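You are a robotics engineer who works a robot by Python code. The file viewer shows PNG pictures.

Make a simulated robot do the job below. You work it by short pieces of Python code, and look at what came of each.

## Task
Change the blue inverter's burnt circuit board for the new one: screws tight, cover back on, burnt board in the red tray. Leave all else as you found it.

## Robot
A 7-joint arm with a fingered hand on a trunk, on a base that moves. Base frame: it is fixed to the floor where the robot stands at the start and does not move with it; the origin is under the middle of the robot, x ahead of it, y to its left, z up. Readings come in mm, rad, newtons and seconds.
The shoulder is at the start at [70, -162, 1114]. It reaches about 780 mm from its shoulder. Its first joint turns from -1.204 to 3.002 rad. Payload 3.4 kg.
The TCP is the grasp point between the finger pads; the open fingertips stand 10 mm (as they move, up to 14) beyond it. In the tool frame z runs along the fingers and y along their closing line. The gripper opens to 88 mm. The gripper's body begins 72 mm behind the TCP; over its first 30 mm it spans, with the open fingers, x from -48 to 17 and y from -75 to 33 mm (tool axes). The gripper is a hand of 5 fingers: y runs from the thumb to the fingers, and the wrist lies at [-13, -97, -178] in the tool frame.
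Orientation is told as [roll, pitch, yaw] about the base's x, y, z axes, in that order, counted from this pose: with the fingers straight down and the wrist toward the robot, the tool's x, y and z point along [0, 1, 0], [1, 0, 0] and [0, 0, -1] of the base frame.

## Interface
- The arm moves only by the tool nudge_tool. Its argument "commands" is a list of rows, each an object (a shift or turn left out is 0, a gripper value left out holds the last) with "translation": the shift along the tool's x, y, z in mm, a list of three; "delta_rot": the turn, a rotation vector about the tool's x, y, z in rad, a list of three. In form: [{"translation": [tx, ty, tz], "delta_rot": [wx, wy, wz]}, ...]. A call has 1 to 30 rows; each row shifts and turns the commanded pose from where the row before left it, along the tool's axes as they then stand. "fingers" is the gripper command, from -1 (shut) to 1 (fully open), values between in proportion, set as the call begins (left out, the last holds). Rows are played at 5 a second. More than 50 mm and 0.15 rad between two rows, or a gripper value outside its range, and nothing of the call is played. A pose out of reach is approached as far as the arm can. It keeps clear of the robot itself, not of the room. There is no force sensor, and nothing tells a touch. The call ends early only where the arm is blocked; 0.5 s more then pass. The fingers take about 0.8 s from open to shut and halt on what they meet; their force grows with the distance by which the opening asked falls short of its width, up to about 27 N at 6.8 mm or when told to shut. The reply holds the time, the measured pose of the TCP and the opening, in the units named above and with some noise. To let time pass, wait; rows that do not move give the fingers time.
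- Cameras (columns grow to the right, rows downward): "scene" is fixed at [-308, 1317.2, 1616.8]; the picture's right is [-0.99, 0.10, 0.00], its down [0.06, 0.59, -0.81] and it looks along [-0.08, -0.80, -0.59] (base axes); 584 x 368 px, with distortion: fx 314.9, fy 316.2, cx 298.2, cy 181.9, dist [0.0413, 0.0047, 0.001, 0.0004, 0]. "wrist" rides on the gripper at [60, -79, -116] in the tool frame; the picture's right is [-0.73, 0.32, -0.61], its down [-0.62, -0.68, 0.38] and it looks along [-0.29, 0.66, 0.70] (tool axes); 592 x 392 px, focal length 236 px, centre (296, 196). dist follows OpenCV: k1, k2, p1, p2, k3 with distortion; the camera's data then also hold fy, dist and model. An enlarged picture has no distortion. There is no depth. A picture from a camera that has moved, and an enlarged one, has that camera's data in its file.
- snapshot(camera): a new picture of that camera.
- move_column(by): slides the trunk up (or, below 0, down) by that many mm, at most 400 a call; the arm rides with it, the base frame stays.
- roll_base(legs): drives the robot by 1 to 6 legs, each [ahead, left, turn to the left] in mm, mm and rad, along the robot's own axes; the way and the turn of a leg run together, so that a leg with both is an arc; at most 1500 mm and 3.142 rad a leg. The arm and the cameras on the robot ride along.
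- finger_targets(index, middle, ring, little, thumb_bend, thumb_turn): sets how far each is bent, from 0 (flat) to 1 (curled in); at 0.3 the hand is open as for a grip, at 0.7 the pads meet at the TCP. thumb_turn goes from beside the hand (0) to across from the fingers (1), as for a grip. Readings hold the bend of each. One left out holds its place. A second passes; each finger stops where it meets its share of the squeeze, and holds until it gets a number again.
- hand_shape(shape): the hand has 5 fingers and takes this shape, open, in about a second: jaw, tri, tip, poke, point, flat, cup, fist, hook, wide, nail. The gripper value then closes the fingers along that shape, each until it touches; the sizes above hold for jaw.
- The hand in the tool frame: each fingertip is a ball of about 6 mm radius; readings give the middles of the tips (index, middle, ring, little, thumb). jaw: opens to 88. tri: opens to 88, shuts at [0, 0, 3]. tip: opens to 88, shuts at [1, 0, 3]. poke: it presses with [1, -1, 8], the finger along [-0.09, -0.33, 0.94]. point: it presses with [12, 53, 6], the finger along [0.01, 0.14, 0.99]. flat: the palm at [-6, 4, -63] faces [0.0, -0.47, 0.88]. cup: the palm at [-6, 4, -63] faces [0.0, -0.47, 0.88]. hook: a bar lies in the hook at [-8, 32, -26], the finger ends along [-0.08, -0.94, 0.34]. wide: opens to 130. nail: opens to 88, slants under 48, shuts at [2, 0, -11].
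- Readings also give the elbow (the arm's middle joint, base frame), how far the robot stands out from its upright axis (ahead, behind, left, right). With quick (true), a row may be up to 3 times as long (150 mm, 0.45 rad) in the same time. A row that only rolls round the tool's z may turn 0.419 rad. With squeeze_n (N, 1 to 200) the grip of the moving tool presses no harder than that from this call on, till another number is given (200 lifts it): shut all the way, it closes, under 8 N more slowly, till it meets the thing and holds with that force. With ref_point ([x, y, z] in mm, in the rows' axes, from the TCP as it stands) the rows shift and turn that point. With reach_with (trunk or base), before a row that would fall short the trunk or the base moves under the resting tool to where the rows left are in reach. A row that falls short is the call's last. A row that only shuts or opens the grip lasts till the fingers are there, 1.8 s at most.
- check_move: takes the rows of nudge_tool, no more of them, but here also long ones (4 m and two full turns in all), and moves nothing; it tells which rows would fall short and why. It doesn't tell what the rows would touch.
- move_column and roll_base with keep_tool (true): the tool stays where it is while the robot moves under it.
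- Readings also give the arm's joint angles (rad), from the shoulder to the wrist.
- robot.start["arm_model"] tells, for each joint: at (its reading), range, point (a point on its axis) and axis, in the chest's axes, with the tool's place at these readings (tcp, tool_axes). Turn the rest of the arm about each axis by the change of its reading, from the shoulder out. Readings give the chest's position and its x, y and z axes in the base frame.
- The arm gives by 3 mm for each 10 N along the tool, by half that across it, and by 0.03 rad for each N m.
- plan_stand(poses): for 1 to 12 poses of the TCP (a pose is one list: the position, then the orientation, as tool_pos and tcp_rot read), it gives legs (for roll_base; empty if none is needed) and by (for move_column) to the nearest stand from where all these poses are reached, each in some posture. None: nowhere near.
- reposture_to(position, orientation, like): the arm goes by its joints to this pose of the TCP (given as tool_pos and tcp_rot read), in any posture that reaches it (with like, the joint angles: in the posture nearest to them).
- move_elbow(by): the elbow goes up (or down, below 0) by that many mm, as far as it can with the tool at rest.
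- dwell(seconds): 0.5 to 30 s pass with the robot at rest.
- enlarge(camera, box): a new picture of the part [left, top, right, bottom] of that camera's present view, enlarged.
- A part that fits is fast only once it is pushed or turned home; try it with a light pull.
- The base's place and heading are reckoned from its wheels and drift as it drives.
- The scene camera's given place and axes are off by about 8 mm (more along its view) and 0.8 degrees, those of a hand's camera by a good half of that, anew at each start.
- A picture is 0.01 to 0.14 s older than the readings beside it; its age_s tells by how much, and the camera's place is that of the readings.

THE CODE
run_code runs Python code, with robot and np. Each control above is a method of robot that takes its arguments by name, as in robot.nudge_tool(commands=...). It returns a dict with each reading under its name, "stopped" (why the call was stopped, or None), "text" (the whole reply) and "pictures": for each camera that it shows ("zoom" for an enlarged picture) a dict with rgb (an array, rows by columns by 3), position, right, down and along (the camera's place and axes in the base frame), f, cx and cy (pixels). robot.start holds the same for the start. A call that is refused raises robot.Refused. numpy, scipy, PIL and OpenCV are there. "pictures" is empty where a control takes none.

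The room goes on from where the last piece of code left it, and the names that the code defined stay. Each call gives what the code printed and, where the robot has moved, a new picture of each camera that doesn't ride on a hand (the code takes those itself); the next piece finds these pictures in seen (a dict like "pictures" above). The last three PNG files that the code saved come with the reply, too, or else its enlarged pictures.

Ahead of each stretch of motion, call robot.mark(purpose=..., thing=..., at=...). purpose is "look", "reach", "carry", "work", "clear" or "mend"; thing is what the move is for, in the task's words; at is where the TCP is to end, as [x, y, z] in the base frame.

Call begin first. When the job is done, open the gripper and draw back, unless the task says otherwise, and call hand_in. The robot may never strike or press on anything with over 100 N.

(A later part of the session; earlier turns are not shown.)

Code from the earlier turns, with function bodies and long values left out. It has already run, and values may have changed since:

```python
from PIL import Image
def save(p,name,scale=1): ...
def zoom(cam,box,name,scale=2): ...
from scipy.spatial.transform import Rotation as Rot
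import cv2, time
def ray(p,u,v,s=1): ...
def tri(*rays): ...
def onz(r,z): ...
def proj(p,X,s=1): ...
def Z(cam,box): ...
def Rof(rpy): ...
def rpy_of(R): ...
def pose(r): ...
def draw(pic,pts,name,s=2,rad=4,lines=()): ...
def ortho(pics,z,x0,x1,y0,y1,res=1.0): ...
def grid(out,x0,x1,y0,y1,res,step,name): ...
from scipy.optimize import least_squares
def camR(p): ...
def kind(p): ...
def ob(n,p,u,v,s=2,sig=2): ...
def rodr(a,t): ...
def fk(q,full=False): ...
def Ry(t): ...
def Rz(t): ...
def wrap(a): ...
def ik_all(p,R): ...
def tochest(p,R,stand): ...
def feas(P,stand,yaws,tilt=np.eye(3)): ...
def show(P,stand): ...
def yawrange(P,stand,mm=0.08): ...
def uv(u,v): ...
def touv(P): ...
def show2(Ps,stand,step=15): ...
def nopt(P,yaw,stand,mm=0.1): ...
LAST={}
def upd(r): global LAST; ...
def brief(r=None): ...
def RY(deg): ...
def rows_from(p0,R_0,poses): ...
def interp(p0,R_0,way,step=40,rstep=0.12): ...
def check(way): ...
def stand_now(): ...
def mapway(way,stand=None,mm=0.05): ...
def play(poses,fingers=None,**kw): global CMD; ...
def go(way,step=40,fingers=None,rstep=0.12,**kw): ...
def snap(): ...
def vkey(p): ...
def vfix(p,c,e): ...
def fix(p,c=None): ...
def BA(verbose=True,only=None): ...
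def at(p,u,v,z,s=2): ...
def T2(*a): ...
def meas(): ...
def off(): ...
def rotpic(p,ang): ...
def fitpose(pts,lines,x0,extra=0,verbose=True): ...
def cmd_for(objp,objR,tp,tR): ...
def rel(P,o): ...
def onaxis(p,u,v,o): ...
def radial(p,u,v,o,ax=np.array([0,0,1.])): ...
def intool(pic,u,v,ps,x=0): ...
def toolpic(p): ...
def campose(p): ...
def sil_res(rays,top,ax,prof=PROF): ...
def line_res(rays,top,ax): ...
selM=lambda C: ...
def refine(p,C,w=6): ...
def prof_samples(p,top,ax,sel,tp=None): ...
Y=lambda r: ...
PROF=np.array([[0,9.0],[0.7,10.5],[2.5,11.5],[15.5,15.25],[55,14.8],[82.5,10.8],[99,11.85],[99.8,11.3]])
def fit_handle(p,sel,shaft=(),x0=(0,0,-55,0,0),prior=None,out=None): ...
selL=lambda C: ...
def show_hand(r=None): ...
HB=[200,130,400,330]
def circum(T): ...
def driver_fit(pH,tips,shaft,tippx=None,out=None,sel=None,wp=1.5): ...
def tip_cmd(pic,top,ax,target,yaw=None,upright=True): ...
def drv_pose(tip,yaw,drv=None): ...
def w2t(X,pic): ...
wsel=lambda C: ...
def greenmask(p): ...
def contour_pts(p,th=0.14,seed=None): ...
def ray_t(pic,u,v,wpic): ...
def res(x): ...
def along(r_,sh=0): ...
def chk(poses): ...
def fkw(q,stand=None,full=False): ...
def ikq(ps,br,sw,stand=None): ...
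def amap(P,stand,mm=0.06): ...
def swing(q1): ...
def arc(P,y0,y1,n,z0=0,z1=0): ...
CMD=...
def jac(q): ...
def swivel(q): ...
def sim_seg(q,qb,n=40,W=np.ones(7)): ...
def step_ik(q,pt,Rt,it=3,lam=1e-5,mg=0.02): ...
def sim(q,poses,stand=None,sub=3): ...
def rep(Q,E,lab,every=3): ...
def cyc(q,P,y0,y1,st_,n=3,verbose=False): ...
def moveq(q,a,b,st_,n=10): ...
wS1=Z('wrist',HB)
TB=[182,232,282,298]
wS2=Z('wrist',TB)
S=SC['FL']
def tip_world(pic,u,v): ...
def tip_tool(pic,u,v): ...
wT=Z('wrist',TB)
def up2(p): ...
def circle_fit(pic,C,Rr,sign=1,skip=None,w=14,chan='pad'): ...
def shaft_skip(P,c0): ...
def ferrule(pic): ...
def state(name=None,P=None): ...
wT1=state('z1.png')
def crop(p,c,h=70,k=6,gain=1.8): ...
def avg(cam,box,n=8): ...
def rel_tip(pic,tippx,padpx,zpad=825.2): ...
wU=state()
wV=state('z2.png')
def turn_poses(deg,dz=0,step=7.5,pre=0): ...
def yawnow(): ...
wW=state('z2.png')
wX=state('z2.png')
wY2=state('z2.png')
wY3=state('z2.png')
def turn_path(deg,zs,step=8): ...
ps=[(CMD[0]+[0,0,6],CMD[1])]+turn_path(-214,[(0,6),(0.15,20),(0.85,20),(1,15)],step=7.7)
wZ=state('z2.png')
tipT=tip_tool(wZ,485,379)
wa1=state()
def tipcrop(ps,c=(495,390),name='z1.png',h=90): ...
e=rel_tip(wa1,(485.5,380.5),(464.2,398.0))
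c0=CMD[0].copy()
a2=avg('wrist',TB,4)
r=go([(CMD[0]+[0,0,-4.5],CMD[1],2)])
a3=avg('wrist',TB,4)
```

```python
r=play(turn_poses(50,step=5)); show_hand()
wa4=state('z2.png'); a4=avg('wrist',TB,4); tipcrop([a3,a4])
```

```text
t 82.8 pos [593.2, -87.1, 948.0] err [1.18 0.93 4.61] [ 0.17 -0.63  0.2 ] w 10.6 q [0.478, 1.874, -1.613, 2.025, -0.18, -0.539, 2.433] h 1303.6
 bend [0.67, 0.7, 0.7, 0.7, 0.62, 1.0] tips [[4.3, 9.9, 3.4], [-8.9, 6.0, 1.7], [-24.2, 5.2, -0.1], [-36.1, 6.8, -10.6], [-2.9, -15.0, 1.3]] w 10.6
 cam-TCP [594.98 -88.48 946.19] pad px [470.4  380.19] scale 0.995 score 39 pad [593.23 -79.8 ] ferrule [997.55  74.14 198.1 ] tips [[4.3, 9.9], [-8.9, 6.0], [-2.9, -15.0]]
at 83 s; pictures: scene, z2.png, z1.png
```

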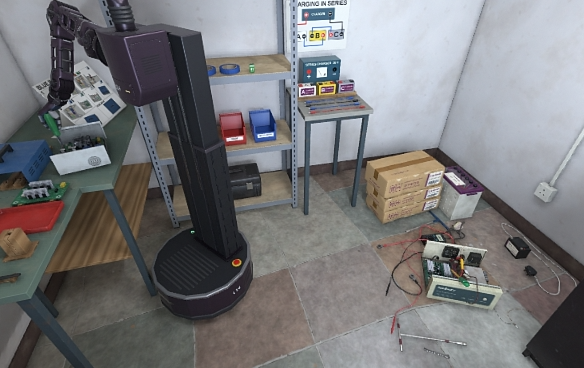

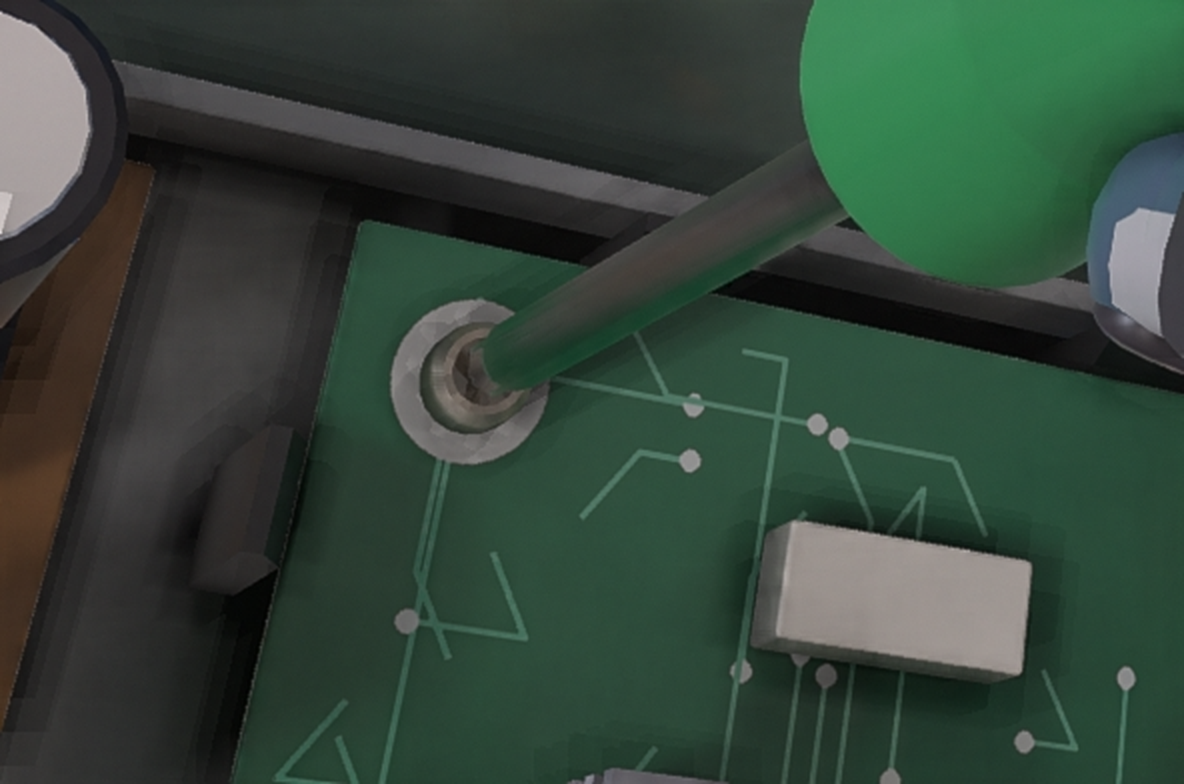

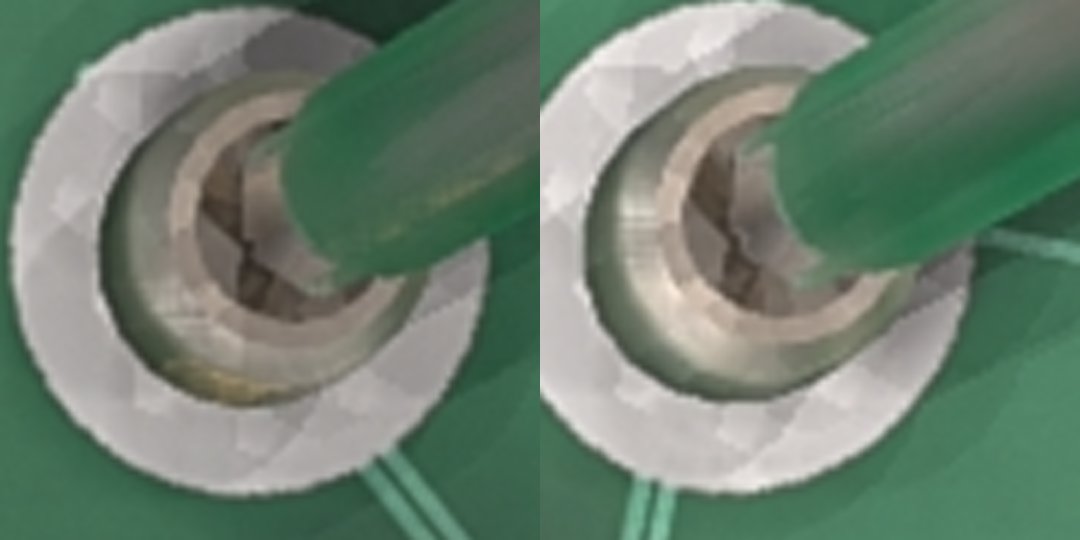

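```python
ps=turn_poses(130,step=5.2,dz=0.4); chk(ps)
Q,E=sim(LAST['joint angles'],ps); rep(Q,E,np.linspace(2,132,len(ps)+1)[1:],3)
r=play(ps); show_hand(); print(swivel(r['joint angles']))
wa5=state('z2.png'); a5=avg('wrist',TB,4); tipcrop([a4,a5])
```

```text
every row is in reach
     7 [ 0.49  1.87 -1.63  1.99 -0.26 -0.47  2.43] sw -151 m 0.52 dq 0.11 e 0.0
    23 [ 0.68  1.88 -1.77  1.9  -0.61 -0.23  2.5 ] sw -148 m 0.50 dq 0.14 e 0.0
    38 [ 1.23  1.94 -2.1   1.78 -0.93  0.12  2.46] sw -133 m 0.46 dq 0.16 e 0.0
    54 [ 1.57  1.97 -2.25  1.66 -0.88  0.44  2.11] sw -120 m 0.32 dq 0.10 e 0.0
    70 [ 1.72  1.94 -2.32  1.54 -0.82  0.69  1.83] sw -116 m 0.25 dq 0.09 e 0.0
    85 [ 1.82  1.87 -2.39  1.42 -0.77  0.9   1.58] sw -115 m 0.17 dq 0.08 e 0.0
   101 [ 1.89  1.77 -2.49  1.32 -0.73  1.06  1.35] sw -118 m 0.07 dq 0.08 e 0.0
   116 [ 1.83  1.64 -2.55  1.24 -0.64  1.16  1.09] sw -126 m 0.02 dq 0.08 e 0.0
   132 [ 1.76  1.54 -2.55  1.2  -0.63  1.25  0.89] sw -131 m 0.02 dq 0.00 e 0.0
t 88.2 pos [596.3, -71.8, 946.9] err [2.47 1.7  3.11] [ 0.02 -0.18  0.09] w 10.9 q [1.71, 1.553, -2.456, 1.204, -0.675, 1.272, 0.913] h 1302.5
 bend [0.67, 0.7, 0.7, 0.7, 0.62, 1.0] tips [[4.3, 9.9, 3.4], [-9.8, 6.5, 1.1], [-24.2, 5.2, -0.1], [-36.1, 6.8, -10.6], [-2.9, -15.0, 1.3]] w 10.9
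-128.31349948212926
 cam-TCP [597.47 -72.17 946.83] pad px [463.53 366.96] scale 0.990 score 39 pad [592.23 -80.16] ferrule [996.92  63.06 200.74] tips [[4.3, 9.9], [-9.8, 6.5], [-2.9, -15.0]]
at 88 s; pictures: scene, z2.png, z1.png
```

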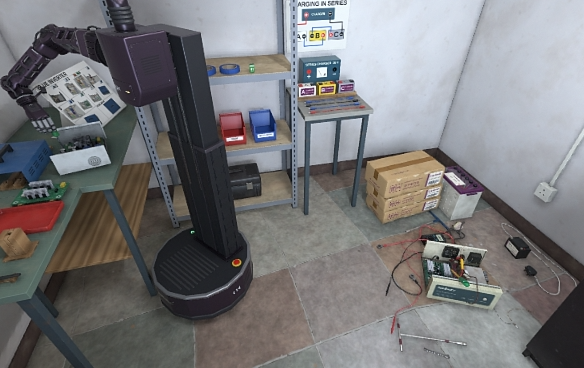

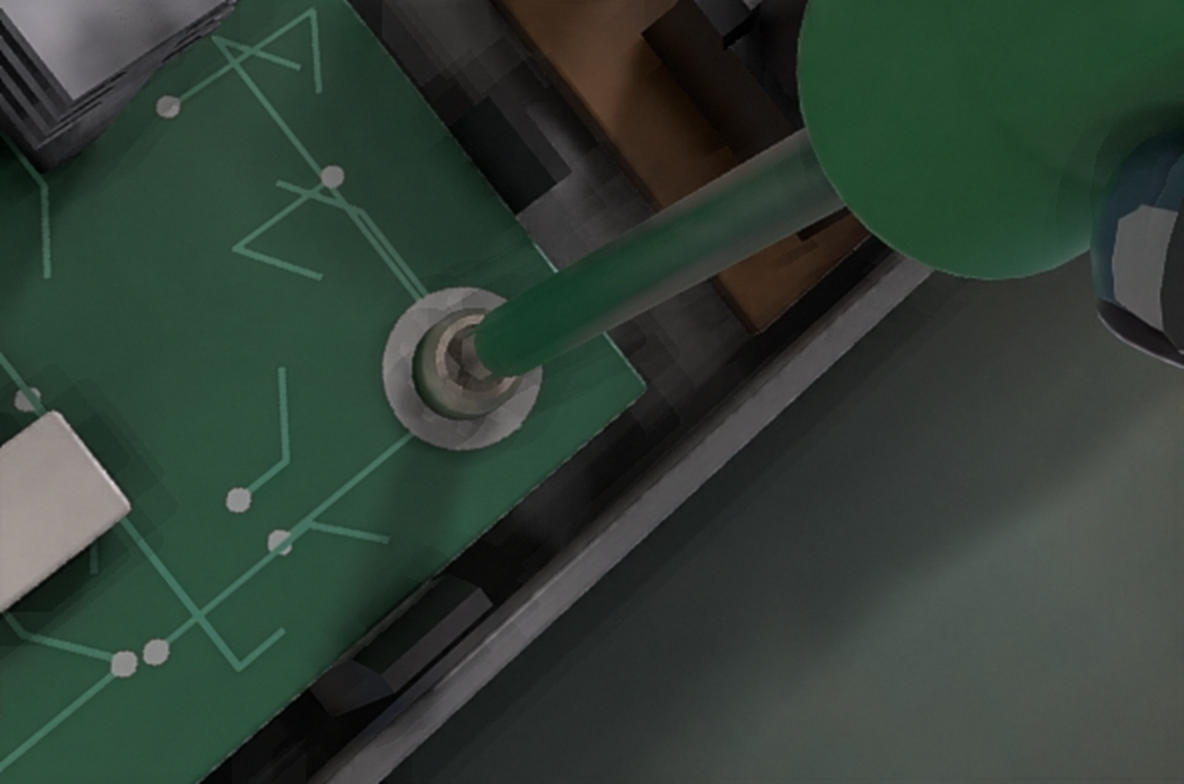

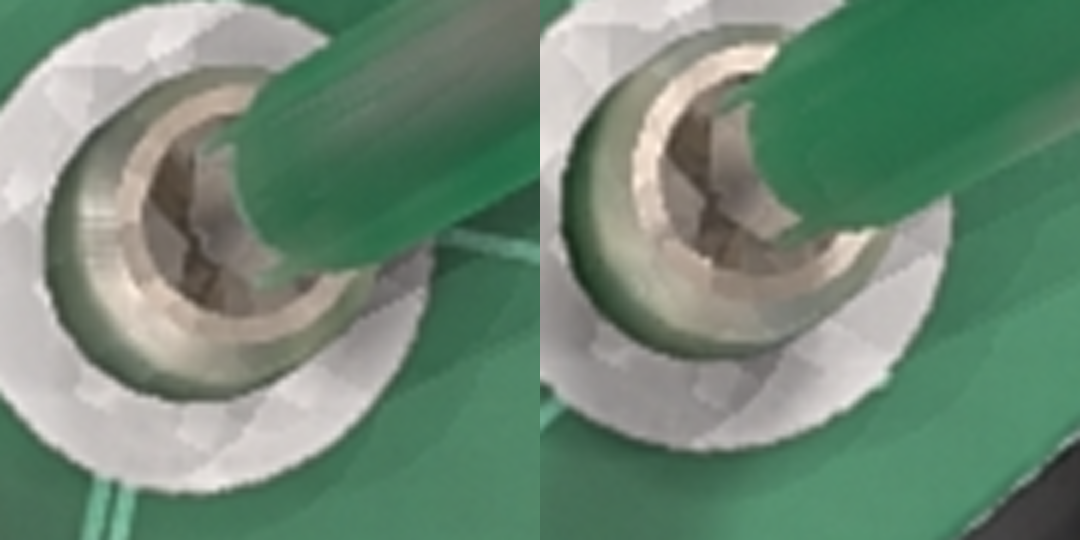

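```python
def mk_template():
    t=np.array([485.5,380.5]); cv=lambda x,y: np.array([405+x/3,300+y/3])-t
    arc_=np.array([cv(*p) for p in [(268,148),(268,162),(270,178),(274,192),(281,207),(290,222),(300,235),(312,247),(324,256)]])
    T=np.gradient(arc_,axis=0); Na=np.c_[T[:,1],-T[:,0]]; Na/=np.linalg.norm(Na,axis=1)[:,None]
    def ln(a,b,n): 
        a=cv(*a);b=cv(*b); d=(b-a)/np.linalg.norm(b-a); return a+d*np.linspace(0,110,n)[:,None],np.tile([d[1],-d[0]],(n,1))
    e1,n1=ln((280,100),(438,0),14); e2,n2=ln((385,266),(540,188),14)
    return [(arc_,Na,1.0),(e1,n1,0.6),(e2,n2,0.6)]
TPL=mk_template()
def find_tip(p,guess,w=28):
    a=cv2.GaussianBlur(up2(p),(0,0),1.0); a=np.sqrt(np.maximum(a,0))*12
    def score(O):
        s=0
        for P,N,wt in TPL:
            X=(O[:,None,:]+P[None]).astype(np.float32); N=N.astype(np.float32)
            f=lambda Y: cv2.remap(a,Y[...,0],Y[...,1],cv2.INTER_LINEAR)
            g=np.linalg.norm(f(X+2*N)-f(X-2*N),axis=2); s=s+wt*np.sqrt(np.minimum(g,30)).mean(1)
        return s
    g=np.arange(-w,w+1,1.); O=np.array(guess,float)+np.array([(x,y) for x in g for y in g]); s=score(O); o=O[s.argmax()]
    far=np.linalg.norm(O-o,axis=1)>7
    g=np.arange(-1,1.01,.25); O2=o+np.array([(x,y) for x in g for y in g]); s2=score(O2)
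    return O2[s2.argmax()],s2.max(),s[far].max()
def head_rise(p,padpx,zpad=825.2):
    """height of the head's outline over the pad, from the gap on the camera's side"""
    f_=fix(p); C=at(p,*padpx,zpad); a=cv2.GaussianBlur(up2(p),(0,0),1.0).mean(2)
    az=np.arctan2(*(np.array(f_['position'])-C)[1::-1]); th=az+np.linspace(-0.9,0.9,31); U=np.c_[np.cos(th),np.sin(th),0*th]; hs=np.arange(-2,14,0.05); out=[]
    pr=lambda X: np.array([proj(f_,x,2) for x in X]).astype(np.float32)
    A0,B0=pr(C+U*5.2),pr(C+U*4.8); dz=(pr(C+U*5+[0,0,6])-pr(C+U*5))/6
    for h in hs:
        A=(A0+dz*h).astype(np.float32);B=(B0+dz*h).astype(np.float32)
        out.append(np.minimum(cv2.remap(a,A[None,:,0],A[None,:,1],cv2.INTER_LINEAR)-cv2.remap(a,B[None,:,0],B[None,:,1],cv2.INTER_LINEAR),50).mean())
    return hs[np.argmax(out)],max(out)
for n,p_ in dict(S2=wS2,T=wT,T1=wT1,U=wU,V=wV,W=wW,X=wX,Y2=wY2,Y3=wY3,Z=wZ,a1=wa1,a2=a2,a3=a3,a4=a4,a5=a5).items():
    c,s_,_=circle_fit(p_,np.r_[S[:2],825.2],7.0,skip=shaft_skip,w=30)
    t_=find_tip(p_,(490,382)); print(n,t_[0],'%.1f %.1f'%t_[1:],'pad',c,'rel',rel_tip(p_,t_[0],c),'rise %.2f %.0f'%head_rise(p_,c))
```

```text
S2 [511.5 387.5] 8.9 8.5 pad [404.43 468.7 ] rel [ 2.93  0.2  25.1 ] rise 1.95 49
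T [505.5  384.75] 10.1 9.8 pad [510.58 390.67] rel [-1.56  1.18  4.5 ] rise 1.80 48
T1 [467.5  406.75] 10.4 10.1 pad [527.9  374.64] rel [-6.65  2.53  3.07] rise 1.55 47
U [503.75 385.5 ] 9.7 9.5 pad [476.22 392.94] rel [-0.31 -0.7   6.59] rise 1.85 50
V [499. 406.] 9.4 8.8 pad [513.06 397.27] rel [-1.85  0.59  1.36] rise 1.75 49
W [507. 408.] 9.2 7.5 pad [504.91 408.97] rel [-0.3  -0.07  1.32] rise 1.85 50
X [507.  404.5] 9.5 8.1 pad [507.25 403.86] rel [-0.27 -0.4   1.14] rise 1.80 49
Y2 [476. 411.] 10.3 9.8 pad [505.05 392.62] rel [ 0.78 -3.24  1.08] rise 1.30 47
Y3 [462.5 394.5] 10.2 10.1 pad [491.93 376.67] rel [ 2.15 -1.94 -0.1 ] rise 1.45 46
Z [471.75 388.75] 7.5 6.7 pad [465.84 412.33] rel [ 0.46  3.48 12.99] rise 1.75 46
a1 [484.   379.25] 9.0 7.9 pad [464.2  398.03] rel [0.36 0.13 6.35] rise 1.90 49
a2 [469.75 388.25] 9.2 8.7 pad [482.69 380.31] rel [-0.43  1.56  0.86] rise 1.70 46
a3 [475.75 390.75] 9.4 9.3 pad [488.8  382.41] rel [-0.4   1.41  0.37] rise 1.75 47
a4 [473.5 381. ] 9.4 7.8 pad [470.4  380.44] rel [ 0.23 -0.3  -0.34] rise 1.75 48
a5 [465.5 369. ] 9.9 6.6 pad [463.53 366.96] rel [0.24 0.02 0.27] rise 1.50 43
at 88 s; pictures: none, as the robot has not moved
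```

```python
def ferrule2(pic):
    C,g=refine(pic,contour_pts(pic,seed=(1000,120),th=0.12)); 
    d=C-[1003,78]; rr=np.hypot(d[:,0],d[:,1]*0.93); ang=np.degrees(np.arctan2(d[:,1],d[:,0]))%360
    m=(abs(rr-197)<32)&(g>1.5)&(((ang>75)&(ang<128))|((ang>163)&(ang<200))); C=C[m]
    if len(C)<40: return None
    s=least_squares(lambda x:np.hypot(C[:,0]-x[0],(C[:,1]-x[1])*0.93)-197,[1003,78],loss='cauchy',f_scale=2); return s.x
def ferrule3(pic,guess=(1003,78),w=30):
    a=cv2.GaussianBlur(up2(pic),(0,0),1.0); a=np.sqrt(np.maximum(a,0))*12
    th=np.radians(np.r_[np.arange(78,128,2.),np.arange(163,198,2.)]); N=np.c_[np.cos(th),np.sin(th)]; P=N*[197,197/0.93]
    def score(O):
        X=(O[:,None,:]+P[None]).astype(np.float32); n=N.astype(np.float32); f=lambda Y: cv2.remap(a,Y[...,0],Y[...,1],cv2.INTER_LINEAR)
        i,o=f(X-2*n),f(X+2*n); gi=i[...,1]-np.maximum(i[...,0],i[...,2])
        return (np.sqrt(np.minimum(np.linalg.norm(i-o,axis=2),30))*(gi>6)).mean(1)
    g=np.arange(-w,w+1,1.); O=np.array(guess,float)+np.array([(x,y) for x in g for y in g]); o=O[score(O).argmax()]
    g=np.arange(-1,1.01,.25); O=o+np.array([(x,y) for x in g for y in g]); return O[score(O).argmax()]
for n,p_ in dict(S2=wS2,T=wT,U=wU,V=wV,W=wW,X=wX,Y2=wY2,Y3=wY3,Z=wZ,a1=wa1,a2=a2,a3=a3,a4=a4,a5=a5).items(): print(n,ferrule2(p_),ferrule3(p_))
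SD=np.array([0.86,-0.51])
def tip_near(p,pred,wa=5,wp=12):
    a=cv2.GaussianBlur(up2(p),(0,0),1.0); a=np.sqrt(np.maximum(a,0))*12
    O=np.array([pred+SD*i+np.array([0.51,0.86])*j for i in np.arange(-wa,wa+.1,.5) for j in np.arange(-wp,wp+.1,.5)]); s=0
    for P,N,wt in TPL:
        X=(O[:,None,:]+P[None]).astype(np.float32); N=N.astype(np.float32); f=lambda Y: cv2.remap(a,Y[...,0],Y[...,1],cv2.INTER_LINEAR)
        s=s+wt*np.sqrt(np.minimum(np.linalg.norm(f(X+2*N)-f(X-2*N),axis=2),30)).mean(1)
    return O[s.argmax()]+[1.2,1.0]
print(tip_near(wa1,np.array([493,377])+1.35*(ferrule3(wa1)-ferrule3(wY3))))
```

```text
S2 [1010.68   81.03] [1011.    81.5]
T [1006.48   79.55] [1006.5    79.25]
U [1005.37   80.63] [1004.25   81.25]
V [1014.57   89.83] [1014.75   89.75]
W [1013.73   93.82] [1013.5   92.5]
X [1016.74   92.49] [1015.75   91.75]
Y2 [1015.32   88.95] [1016.     89.25]
Y3 [1007.78   76.23] [1006.5    76.75]
Z [993.14  73.26] [999.5   75.75]
a1 [992.81  72.16] [999.25  76.75]
a2 [995.23  73.75] [1000.   76.]
a3 [999.96  73.6 ] [1006.25   77.25]
a4 [996.68  75.15] [997.5  75. ]
a5 [993.52  66.74] [994.5  67.5]
[485.26 380.4 ]
at 88 s; pictures: none, as the robot has not moved
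```

```python
ZPAD=825.2
def pad_px(p,P,w=32): return circle_fit(p,np.r_[P[:2],ZPAD],7.0,skip=shaft_skip,w=w)
SEAT={}
def seated_obs(P,rise=0):
    p=avg('wrist',TB,3); c,s_,sc_=pad_px(p,P); f=ferrule3(p)
    SEAT.update(tip=c+[1.5,0.5]+rise*3.7*SD,fer=f,pad=c,pic=p); return p,c,f
def tipcmd(): return CMD[0]+CMD[1]@tipT
def tip_path(T0,T1,deg,zs,step=8,R_=None):
    """tip from T0 to T1 (linear) while turning deg; zs: extra height profile"""
    R_=CMD[1] if R_ is None else R_; n=max(1,int(np.ceil(abs(deg)/step-1e-6))); zs=np.array(zs,float); out=[]
    for k in range(1,n+1):
        Rk=Rz(np.radians(deg*k/n))@R_; T=T0+(T1-T0)*k/n+[0,0,np.interp(k/n,zs[:,0],zs[:,1])]; out.append((T-Rk@tipT,Rk))
    return out
def safe(poses):
    r=robot.check_move(commands=rows_from(*CMD,poses[:30])); t=r['text'].split('\n')[0]
    if 'every row' not in t: raise RuntimeError(t)
def hover_obs(P,rise):
    p=avg('wrist',TB,3); c,s_,sc_=pad_px(p,P); f=ferrule3(p)
    t=tip_near(p,SEAT['tip']+1.35*(f-SEAT['fer'])); e=rel_tip(p,t,c,ZPAD)
    return p,c,t,e
PRE=6.7; LOG=[]
def stroke(P,J,rise,sgn=1,pitch=0.7):
    """from the hover: centre, seat, press, turn. J: dict with this screw's learnt commands"""
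    global tipT
    p,c,t,e=hover_obs(P,rise); ph=p
    print(' hover tip',t,'pad',c,'rel',e,'rise %.2f %.0f'%head_rise(p,c,ZPAD))
    # height: trust the command more than one noisy reading
    hz=J['hz']+rise; e=e+np.r_[0,0,0]; 
    d=np.array(fix(p)['position'])-at(p,*c,ZPAD); k=(4.1+rise+J['gap']-e[2])*0.6; e=e+d/d[2]*k
    if np.linalg.norm(e[:2])>3.5: raise RuntimeError('far off %s'%e)
    T=tipcmd()-[e[0],e[1],0]; J['hov']=T.copy()-[0,0,rise]
    Ts=T-[0,0,J['gap']+3.3+J.get('pre',PRE)]
    ps=[(x-CMD[1]@tipT,CMD[1]) for x in (T,T-[0,0,J['gap']+1.5],T-[0,0,J['gap']+6],Ts)]
    ps+=tip_path(Ts,Ts+J['dend']+[0,0,sgn*pitch*J['span']/360],sgn*J['span'],[(0,0),(1,0)],step=J.get('step',7.3))
    safe(ps); r=play(ps)
    p,c,f=seated_obs(P,rise); d=at(p,*c,ZPAD)-at(p,*(np.array(J['want'])-[1.5,0.5]-rise*3.7*SD),ZPAD)
    J['dend']=J['dend']+np.clip(d*0.5,-1,1)*[1,1,0]
    print(' end pad',c,'fer',f,'rise %.2f %.0f'%head_rise(p,c,ZPAD),'dend',J['dend'],'tips',[LAST['fingertips'][i][:2] for i in (0,1,4)])
    LOG.append((ph,p)); return r
def windback(J,rise,sgn=1):
    T=tipcmd(); R_=CMD[1]; up=J.get('pre',PRE)+3.3+4
    ps=[(T+[0,0,z]-R_@tipT,R_) for z in (up*0.55,up)]
    ps+=tip_path(T+[0,0,up],J['hov']+[0,0,rise],-sgn*J['span'],[(0,0),(0.12,4),(0.88,5),(1,0)],step=8)
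    safe(ps); return play(ps)
def montage(n,name='z1.png'):
    L=LOG[-n:]; Image.fromarray(np.vstack([np.hstack([crop(x[i],(488,385),h=80,k=3.5) for x in L]) for i in (0,1)])).save(name)
seated_obs(S)
R_start=Rz(np.radians(-180))@CMD[1]
JFL=dict(hov=np.array([585.24,-87.18,943.39+11.5])+R_start@tipT,gap=2.3,hz=0,span=180,dend=np.zeros(3),want=(488,383))
JFL['dend']=(at(a5,*SEAT['pad'],ZPAD)-at(a5,486.5,382.5,ZPAD))*0.7; print(JFL)
for i in range(2):
    windback(JFL,0.3); stroke(S,JFL,0.3)
montage(2)
```

```text
{'hov': array([589.53, -80.34, 833.89]), 'gap': 2.3, 'hz': 0, 'span': 180, 'dend': array([-1.3, -1.1,  0. ]), 'want': (488, 383)}
t 93.6 pos [587.8, -86.4, 951.0] err [ 2.56  0.78 -4.19] [ 0.31 -0.53  0.4 ] w 10.5 q [0.628, 1.754, -1.525, 2.143, 0.543, -1.19, 2.592] h 1305.5
 hover tip [478.06 375.71] pad [476.86 386.25] rel [0.41 0.99 3.84] rise 2.05 44
t 99.8 pos [595.0, -73.1, 947.0] err [2.69 3.08 3.76] [ 0.35 -0.88  0.22] w 11.3 q [1.782, 1.569, -2.519, 1.215, -0.688, 1.267, 0.906] h 1303.0
 end pad [471.31 360.  ] fer [1001.     60.75] rise 1.90 43 dend [-2.3  -1.44  0.  ] tips [[4.3, 10.8], [-10.4, 5.4], [-3.2, -15.5]]
t 105.2 pos [587.0, -88.1, 953.7] err [ 1.97  0.67 -1.49] [ 0.39 -0.53  0.46] w 9.9 q [0.565, 1.768, -1.471, 2.145, 0.55, -1.171, 2.595] h 1302.8
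 hover tip [461.67 332.2 ] pad [446.42 399.85] rel [ 4.54 -0.72  6.04] rise 2.45 44
Traceback (most recent call last):
  File "code87", line 53, in <module>
    windback(JFL,0.3); stroke(S,JFL,0.3)
                       ~~~~~~^^^^^^^^^^^
  File "code87", line 31, in stroke
    if np.linalg.norm(e[:2])>3.5: raise RuntimeError('far off %s'%e)
                                  ^^^^^^^^^^^^^^^^^^^^^^^^^^^^^^^^^^
RuntimeError: far off [ 4.5  -0.59  6.44]
at 105 s; pictures: scene, 288_zoom.png, 289_zoom.png, 290_zoom.png
```

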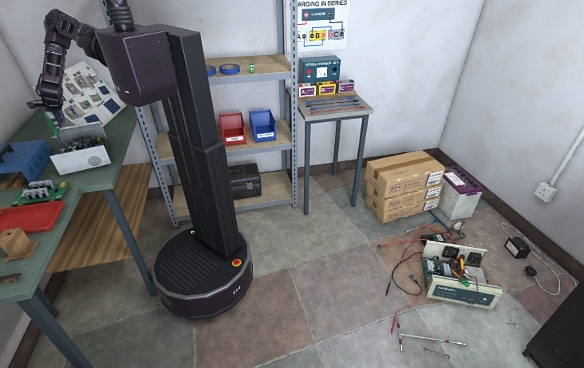

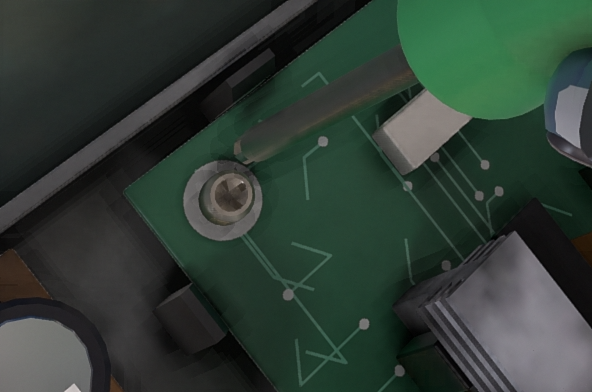

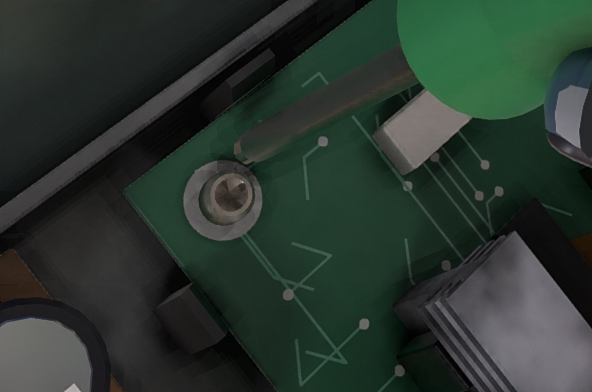

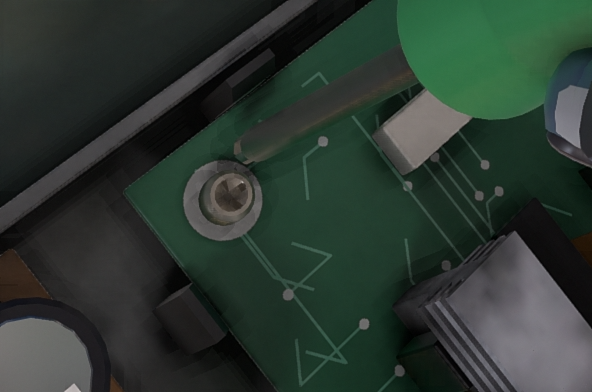

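```python
show_hand()
wb1=Z('wrist',HB); save(wb1,'z1.png',2)
sb1=Z('scene',[25,95,80,140]); save(sb1,'z2.png',2)
print(ferrule3(avg('wrist',TB,2),guess=(995,50)))
Image.fromarray(np.hstack([crop(p,(478,370),h=90) for p in LOG[-1]]+[crop(avg('wrist',TB,3),(468,360),h=90)])).save('z3.png')
```

```text
bend [0.64, 0.7, 0.7, 0.7, 0.62, 1.0] tips [[4.8, 12.2, 4.0], [-9.4, 6.5, 2.2], [-24.2, 5.2, -0.1], [-36.1, 6.8, -10.6], [-2.2, -12.8, 2.3]] w 9.9
[989.75  26.  ]
at 105 s; pictures: z1.png, z2.png, z3.png
```

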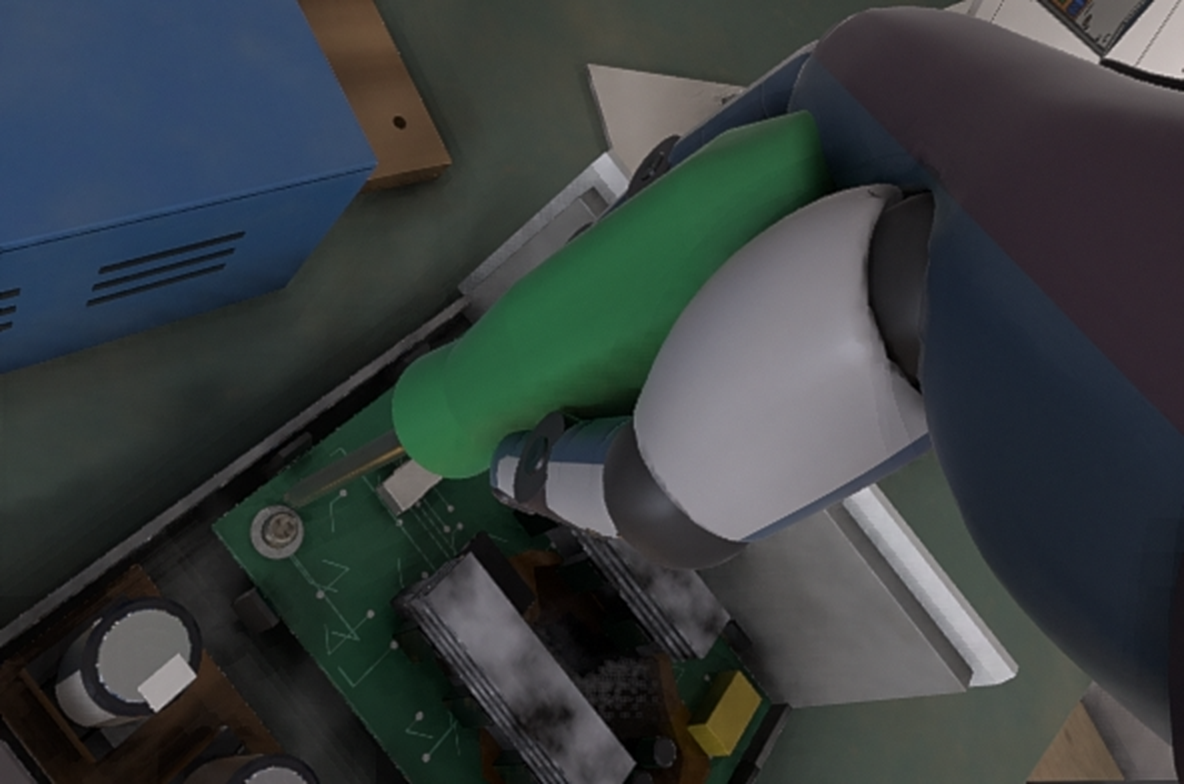

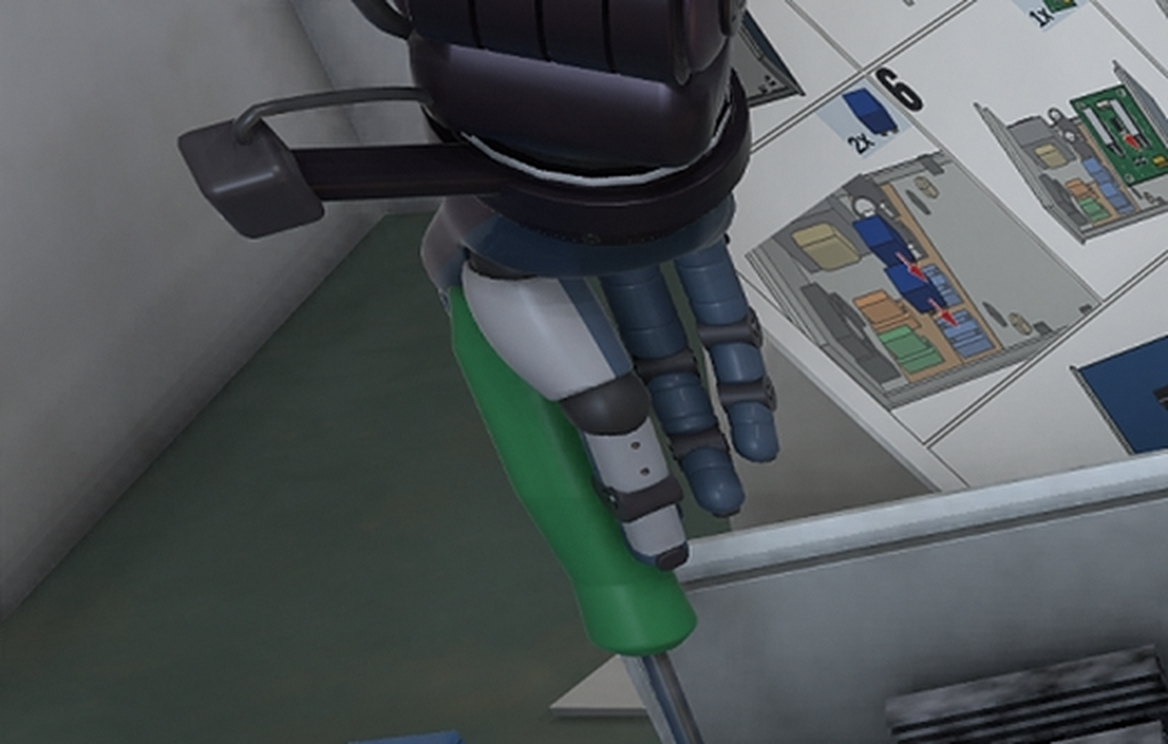

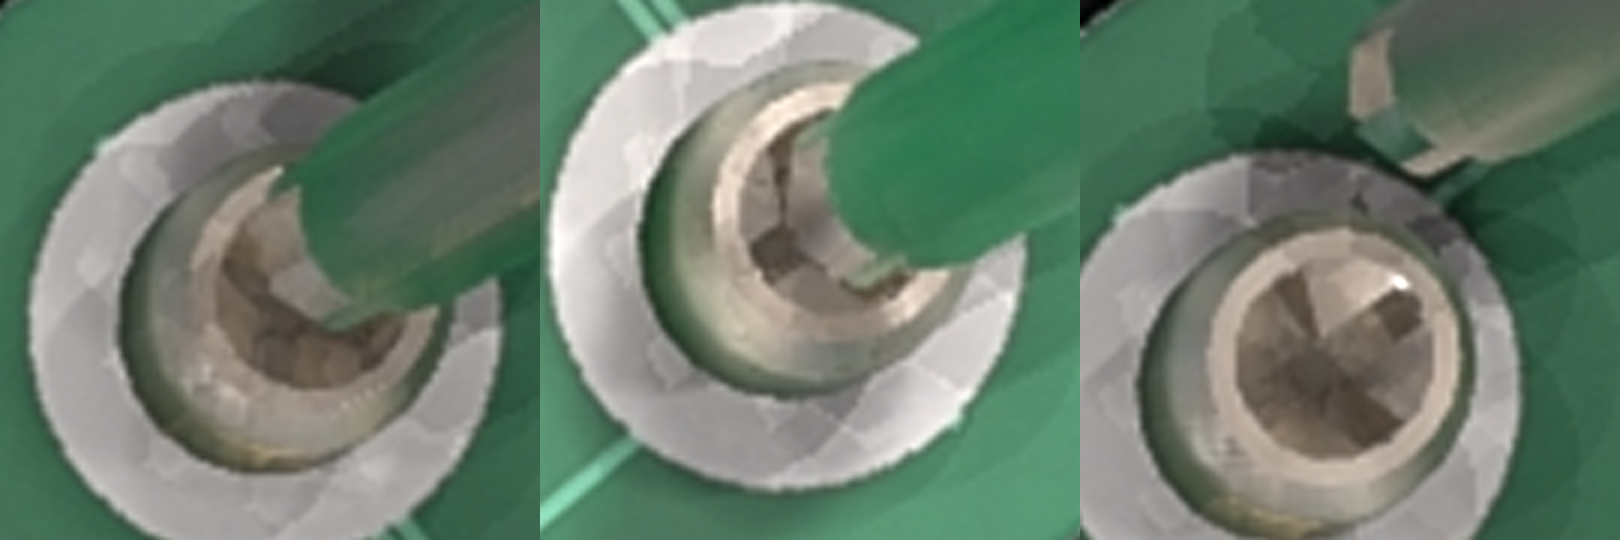

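```python
def top_fit(pH,tip,x0=(8,-1)):
    tp=toolpic(pH); C,g=refine(pH,contour_pts(pH,seed=(620,300))); m=(C[:,1]<-0.78*(C[:,0]-400)+490)&(C[:,0]<795)&(C[:,0]>470)&(g>2.5); C=C[m][::6]
    rays=[ray(tp,u,v,2) for u,v in C]
    def res(x):
        top=np.array([x[0],x[1],0.]); top[2]=tip[2]-np.sqrt(190**2-np.sum((tip[:2]-top[:2])**2)); ax=(tip-top)/190
        return np.r_[sil_res(rays,top,ax,PROF),0.3*((x[0]-x0[0])*-0.6+(x[1]-x0[1])*0.8)]
    s=least_squares(res,x0,loss='cauchy',f_scale=0.3); top=np.array([*s.x,tip[2]-np.sqrt(190**2-np.sum((tip[:2]-s.x)**2))]); ax=(tip-top)/190
    print('top',top,'at z3',(top+ax*(3-top[2])/ax[2])[:2],'tip',tip,'tilt',np.degrees(ax[:2]),'res %.2f'%np.median(abs(s.fun)))
    return top,ax
top_fit(wS1,tip_tool(wS2,510,384))
tnow=tip_tool(wZ,469.7,311.7); top,ax=top_fit(wb1,tnow)
p=avg('wrist',TB,3); c,_,_=pad_px(p,S); e=rel_tip(p,(469.7,311.7),c); print(c,e)
a_=at(p,378+(1335-1080)/3,270+355/3,829.8); print([np.degrees(np.arctan2(*(at(p,378+(x-1080)/3,270+y/3,829.8)-a_)[1::-1])).round() for x,y in ((1410,310),(1290,275),(1385,440))])
```

```text
top [  6.71   2.22 -69.16] at z3 [3.02 1.46] tip [ -2.98   0.22 120.58] tilt [-2.92 -0.61] res 0.05
top [  7.24  -1.45 -69.04] at z3 [5.78 0.45] tip [  3.39   3.54 120.85] tilt [-1.16  1.51] res 0.10
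[446.42 399.85] [ 5.99 -1.66  6.56]
[np.float64(-76.0), np.float64(14.0), np.float64(-164.0)]
at 105 s; pictures: 299_zoom.png, 300_zoom.png, 301_zoom.png
```

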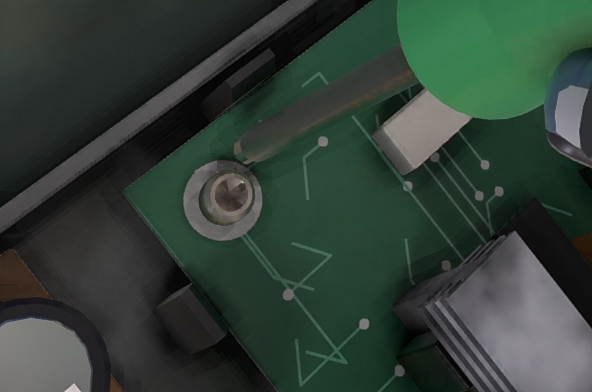

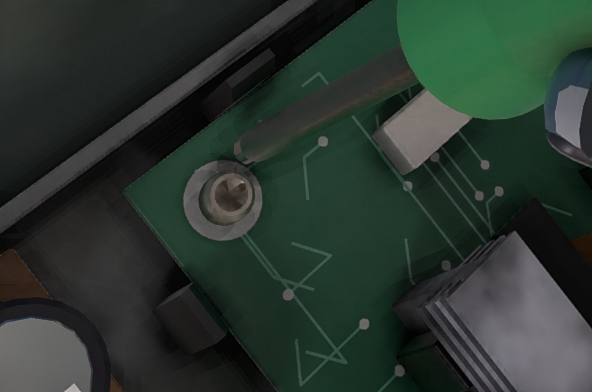

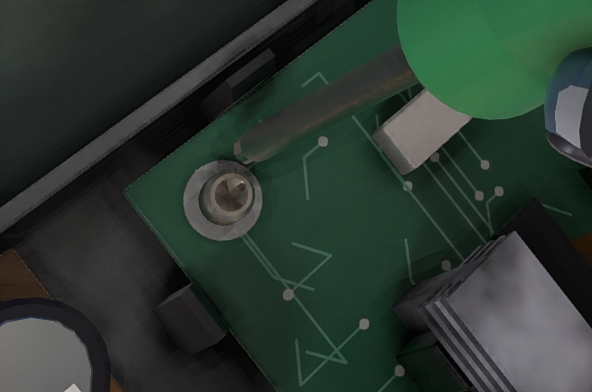

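```python
robot.mark(purpose='mend',thing='green screwdriver',at=(CMD[0]+[-6,2,-10]).tolist())
tipT=tnow.copy(); topT=top.copy(); axT=ax.copy(); DL=190.; DRV=[topT,axT]
def upright(): return Rot.align_vectors([[0,0,-1]],[CMD[1]@axT])[0].as_matrix()@CMD[1]
T=tipcmd()-[e[0],e[1],0]+[0,0,0.8]; R1=upright()
ps=[]
for k in (1,2,3):
    Rk=CMD[1]@Rot.from_rotvec(Rot.from_matrix(CMD[1].T@R1).as_rotvec()*k/3).as_matrix(); Tk=tipcmd()+(T-tipcmd())*k/3+[0,0,2*(k<3)]; ps.append((Tk-Rk@tipT,Rk))
r=play(ps); show_hand()
p=avg('wrist',TB,3); c,_,_=pad_px(p,S,w=40); f=ferrule3(p,guess=(992,35)); t=tip_near(p,np.array([469.7,311.7])+1.35*(f-[989.75,26])); print(c,f,t,rel_tip(p,t,c))
Image.fromarray(crop(p,(468,330),h=90)).save('z1.png')
```

```text
t 106.8 pos [587.0, -84.8, 953.7] err [ 2.39 -0.91 -2.77] [ 0.4  -0.55  0.4 ] w 9.9 q [0.572, 1.751, -1.435, 2.133, 0.627, -1.21, 2.517] h 1302.8
 bend [0.64, 0.7, 0.7, 0.7, 0.62, 1.0] tips [[4.8, 12.2, 4.0], [-9.4, 6.5, 2.2], [-24.2, 5.2, -0.1], [-36.1, 6.8, -10.6], [-2.2, -12.8, 2.3]] w 9.9
[431.08 323.89] [990.25  27.25] [468.18 307.68] [-0.14 -0.94  6.99]
at 107 s; pictures: scene, z1.png
```

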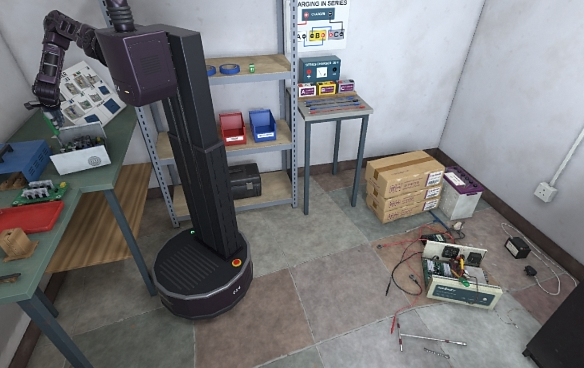

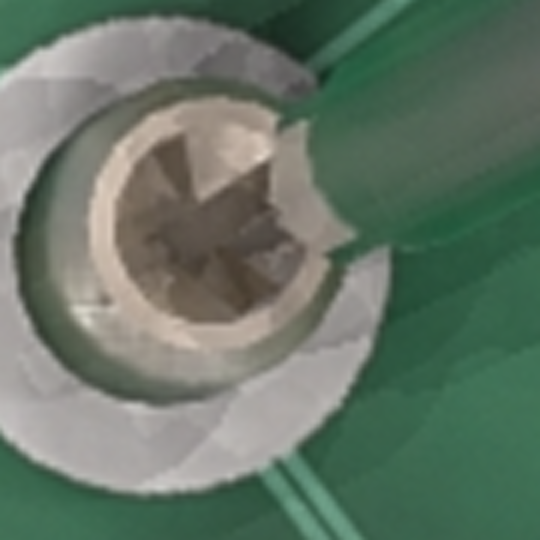

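```python
e=rel_tip(p,t,c); c0=CMD[0]-[e[0],e[1],0]
r=play([(c0-[0,0,z],CMD[1]) for z in (0,3.5,8,12)]); show_hand()
p=avg('wrist',TB,3); c,_,_=pad_px(p,S,w=40); print(c,ferrule3(p,guess=(992,35)),head_rise(p,c))
Image.fromarray(crop(p,(468,320),h=90)).save('z1.png')
```

```text
t 108.1 pos [586.5, -84.3, 947.8] err [ 1.75 -1.35  3.33] [ 0.46 -0.87  0.39] w 10.0 q [0.565, 1.73, -1.442, 2.108, 0.614, -1.203, 2.527] h 1302.5
 bend [0.65, 0.7, 0.7, 0.7, 0.62, 1.0] tips [[5.4, 11.1, 2.1], [-9.4, 6.5, 2.2], [-24.2, 5.2, -0.1], [-36.1, 6.8, -10.6], [-1.4, -13.8, 1.7]] w 10.0
[465.77 320.08] [992.75  29.75] (np.float64(2.2000000000000037), np.float32(41.33376))
at 108 s; pictures: scene, z1.png
```

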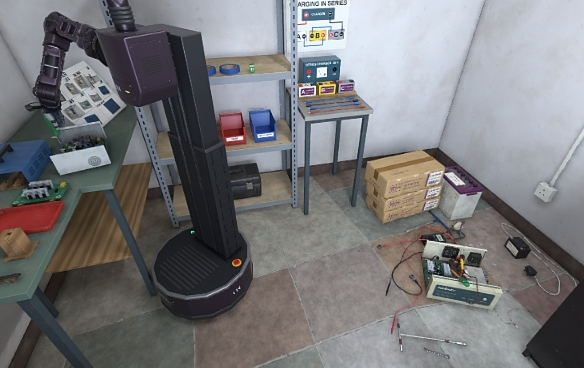

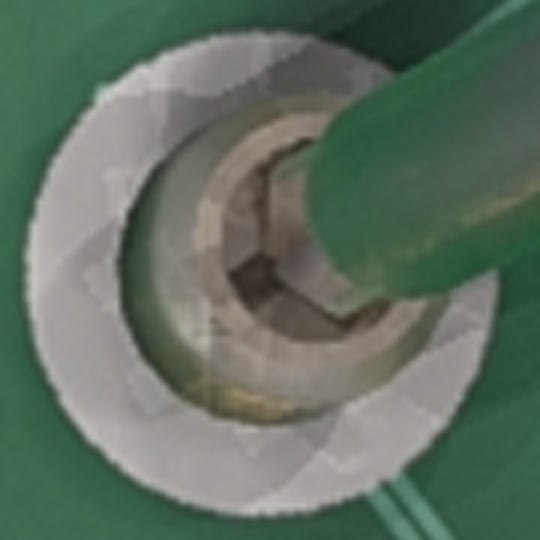

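```python
def fval(w): return w/44.0-1
piv=CMD[0]+CMD[1]@topT
ps=[tuple(CMD),tuple(CMD)]
for k in range(1,5):
    Rk=CMD[1]@Ry(0.092*k/4); ps.append((piv-Rk@topT,Rk))
r=play(ps,fingers=fval(22)); show_hand()
wc1=Z('wrist',HB); save(wc1,'z1.png',2)
sb1=Z('scene',[25,95,80,140]); save(sb1,'z2.png',2)
TB2=[195,235,295,301]
wc2=avg('wrist',TB2,3); c,_,_=pad_px(wc2,S,w=40); tnow=tip_tool(wc2,*(c+[2.8,-0.3])); top,ax=top_fit(wc1,tnow)
```

```text
t 110.2 pos [591.8, -80.0, 947.1] err [ 2.31 -1.32  2.87] [-0.31 -0.88  0.12] w 23.6 q [0.559, 1.737, -1.47, 2.128, 0.517, -1.171, 2.642] h 1302.3
 bend [0.6, 0.64, 0.65, 0.65, 0.58, 1.0] tips [[5.1, 17.0, 3.3], [-8.7, 13.3, 2.1], [-23.8, 10.9, 0.1], [-36.7, 13.2, -9.1], [-1.7, -19.6, 2.0]] w 23.6
top [  8.55  -4.22 -70.77] at z3 [ 0.67 -2.27] tip [-11.62   0.77 118.09] tilt [-6.08  1.5 ] res 0.11
at 110 s; pictures: scene, z1.png, z2.png
```

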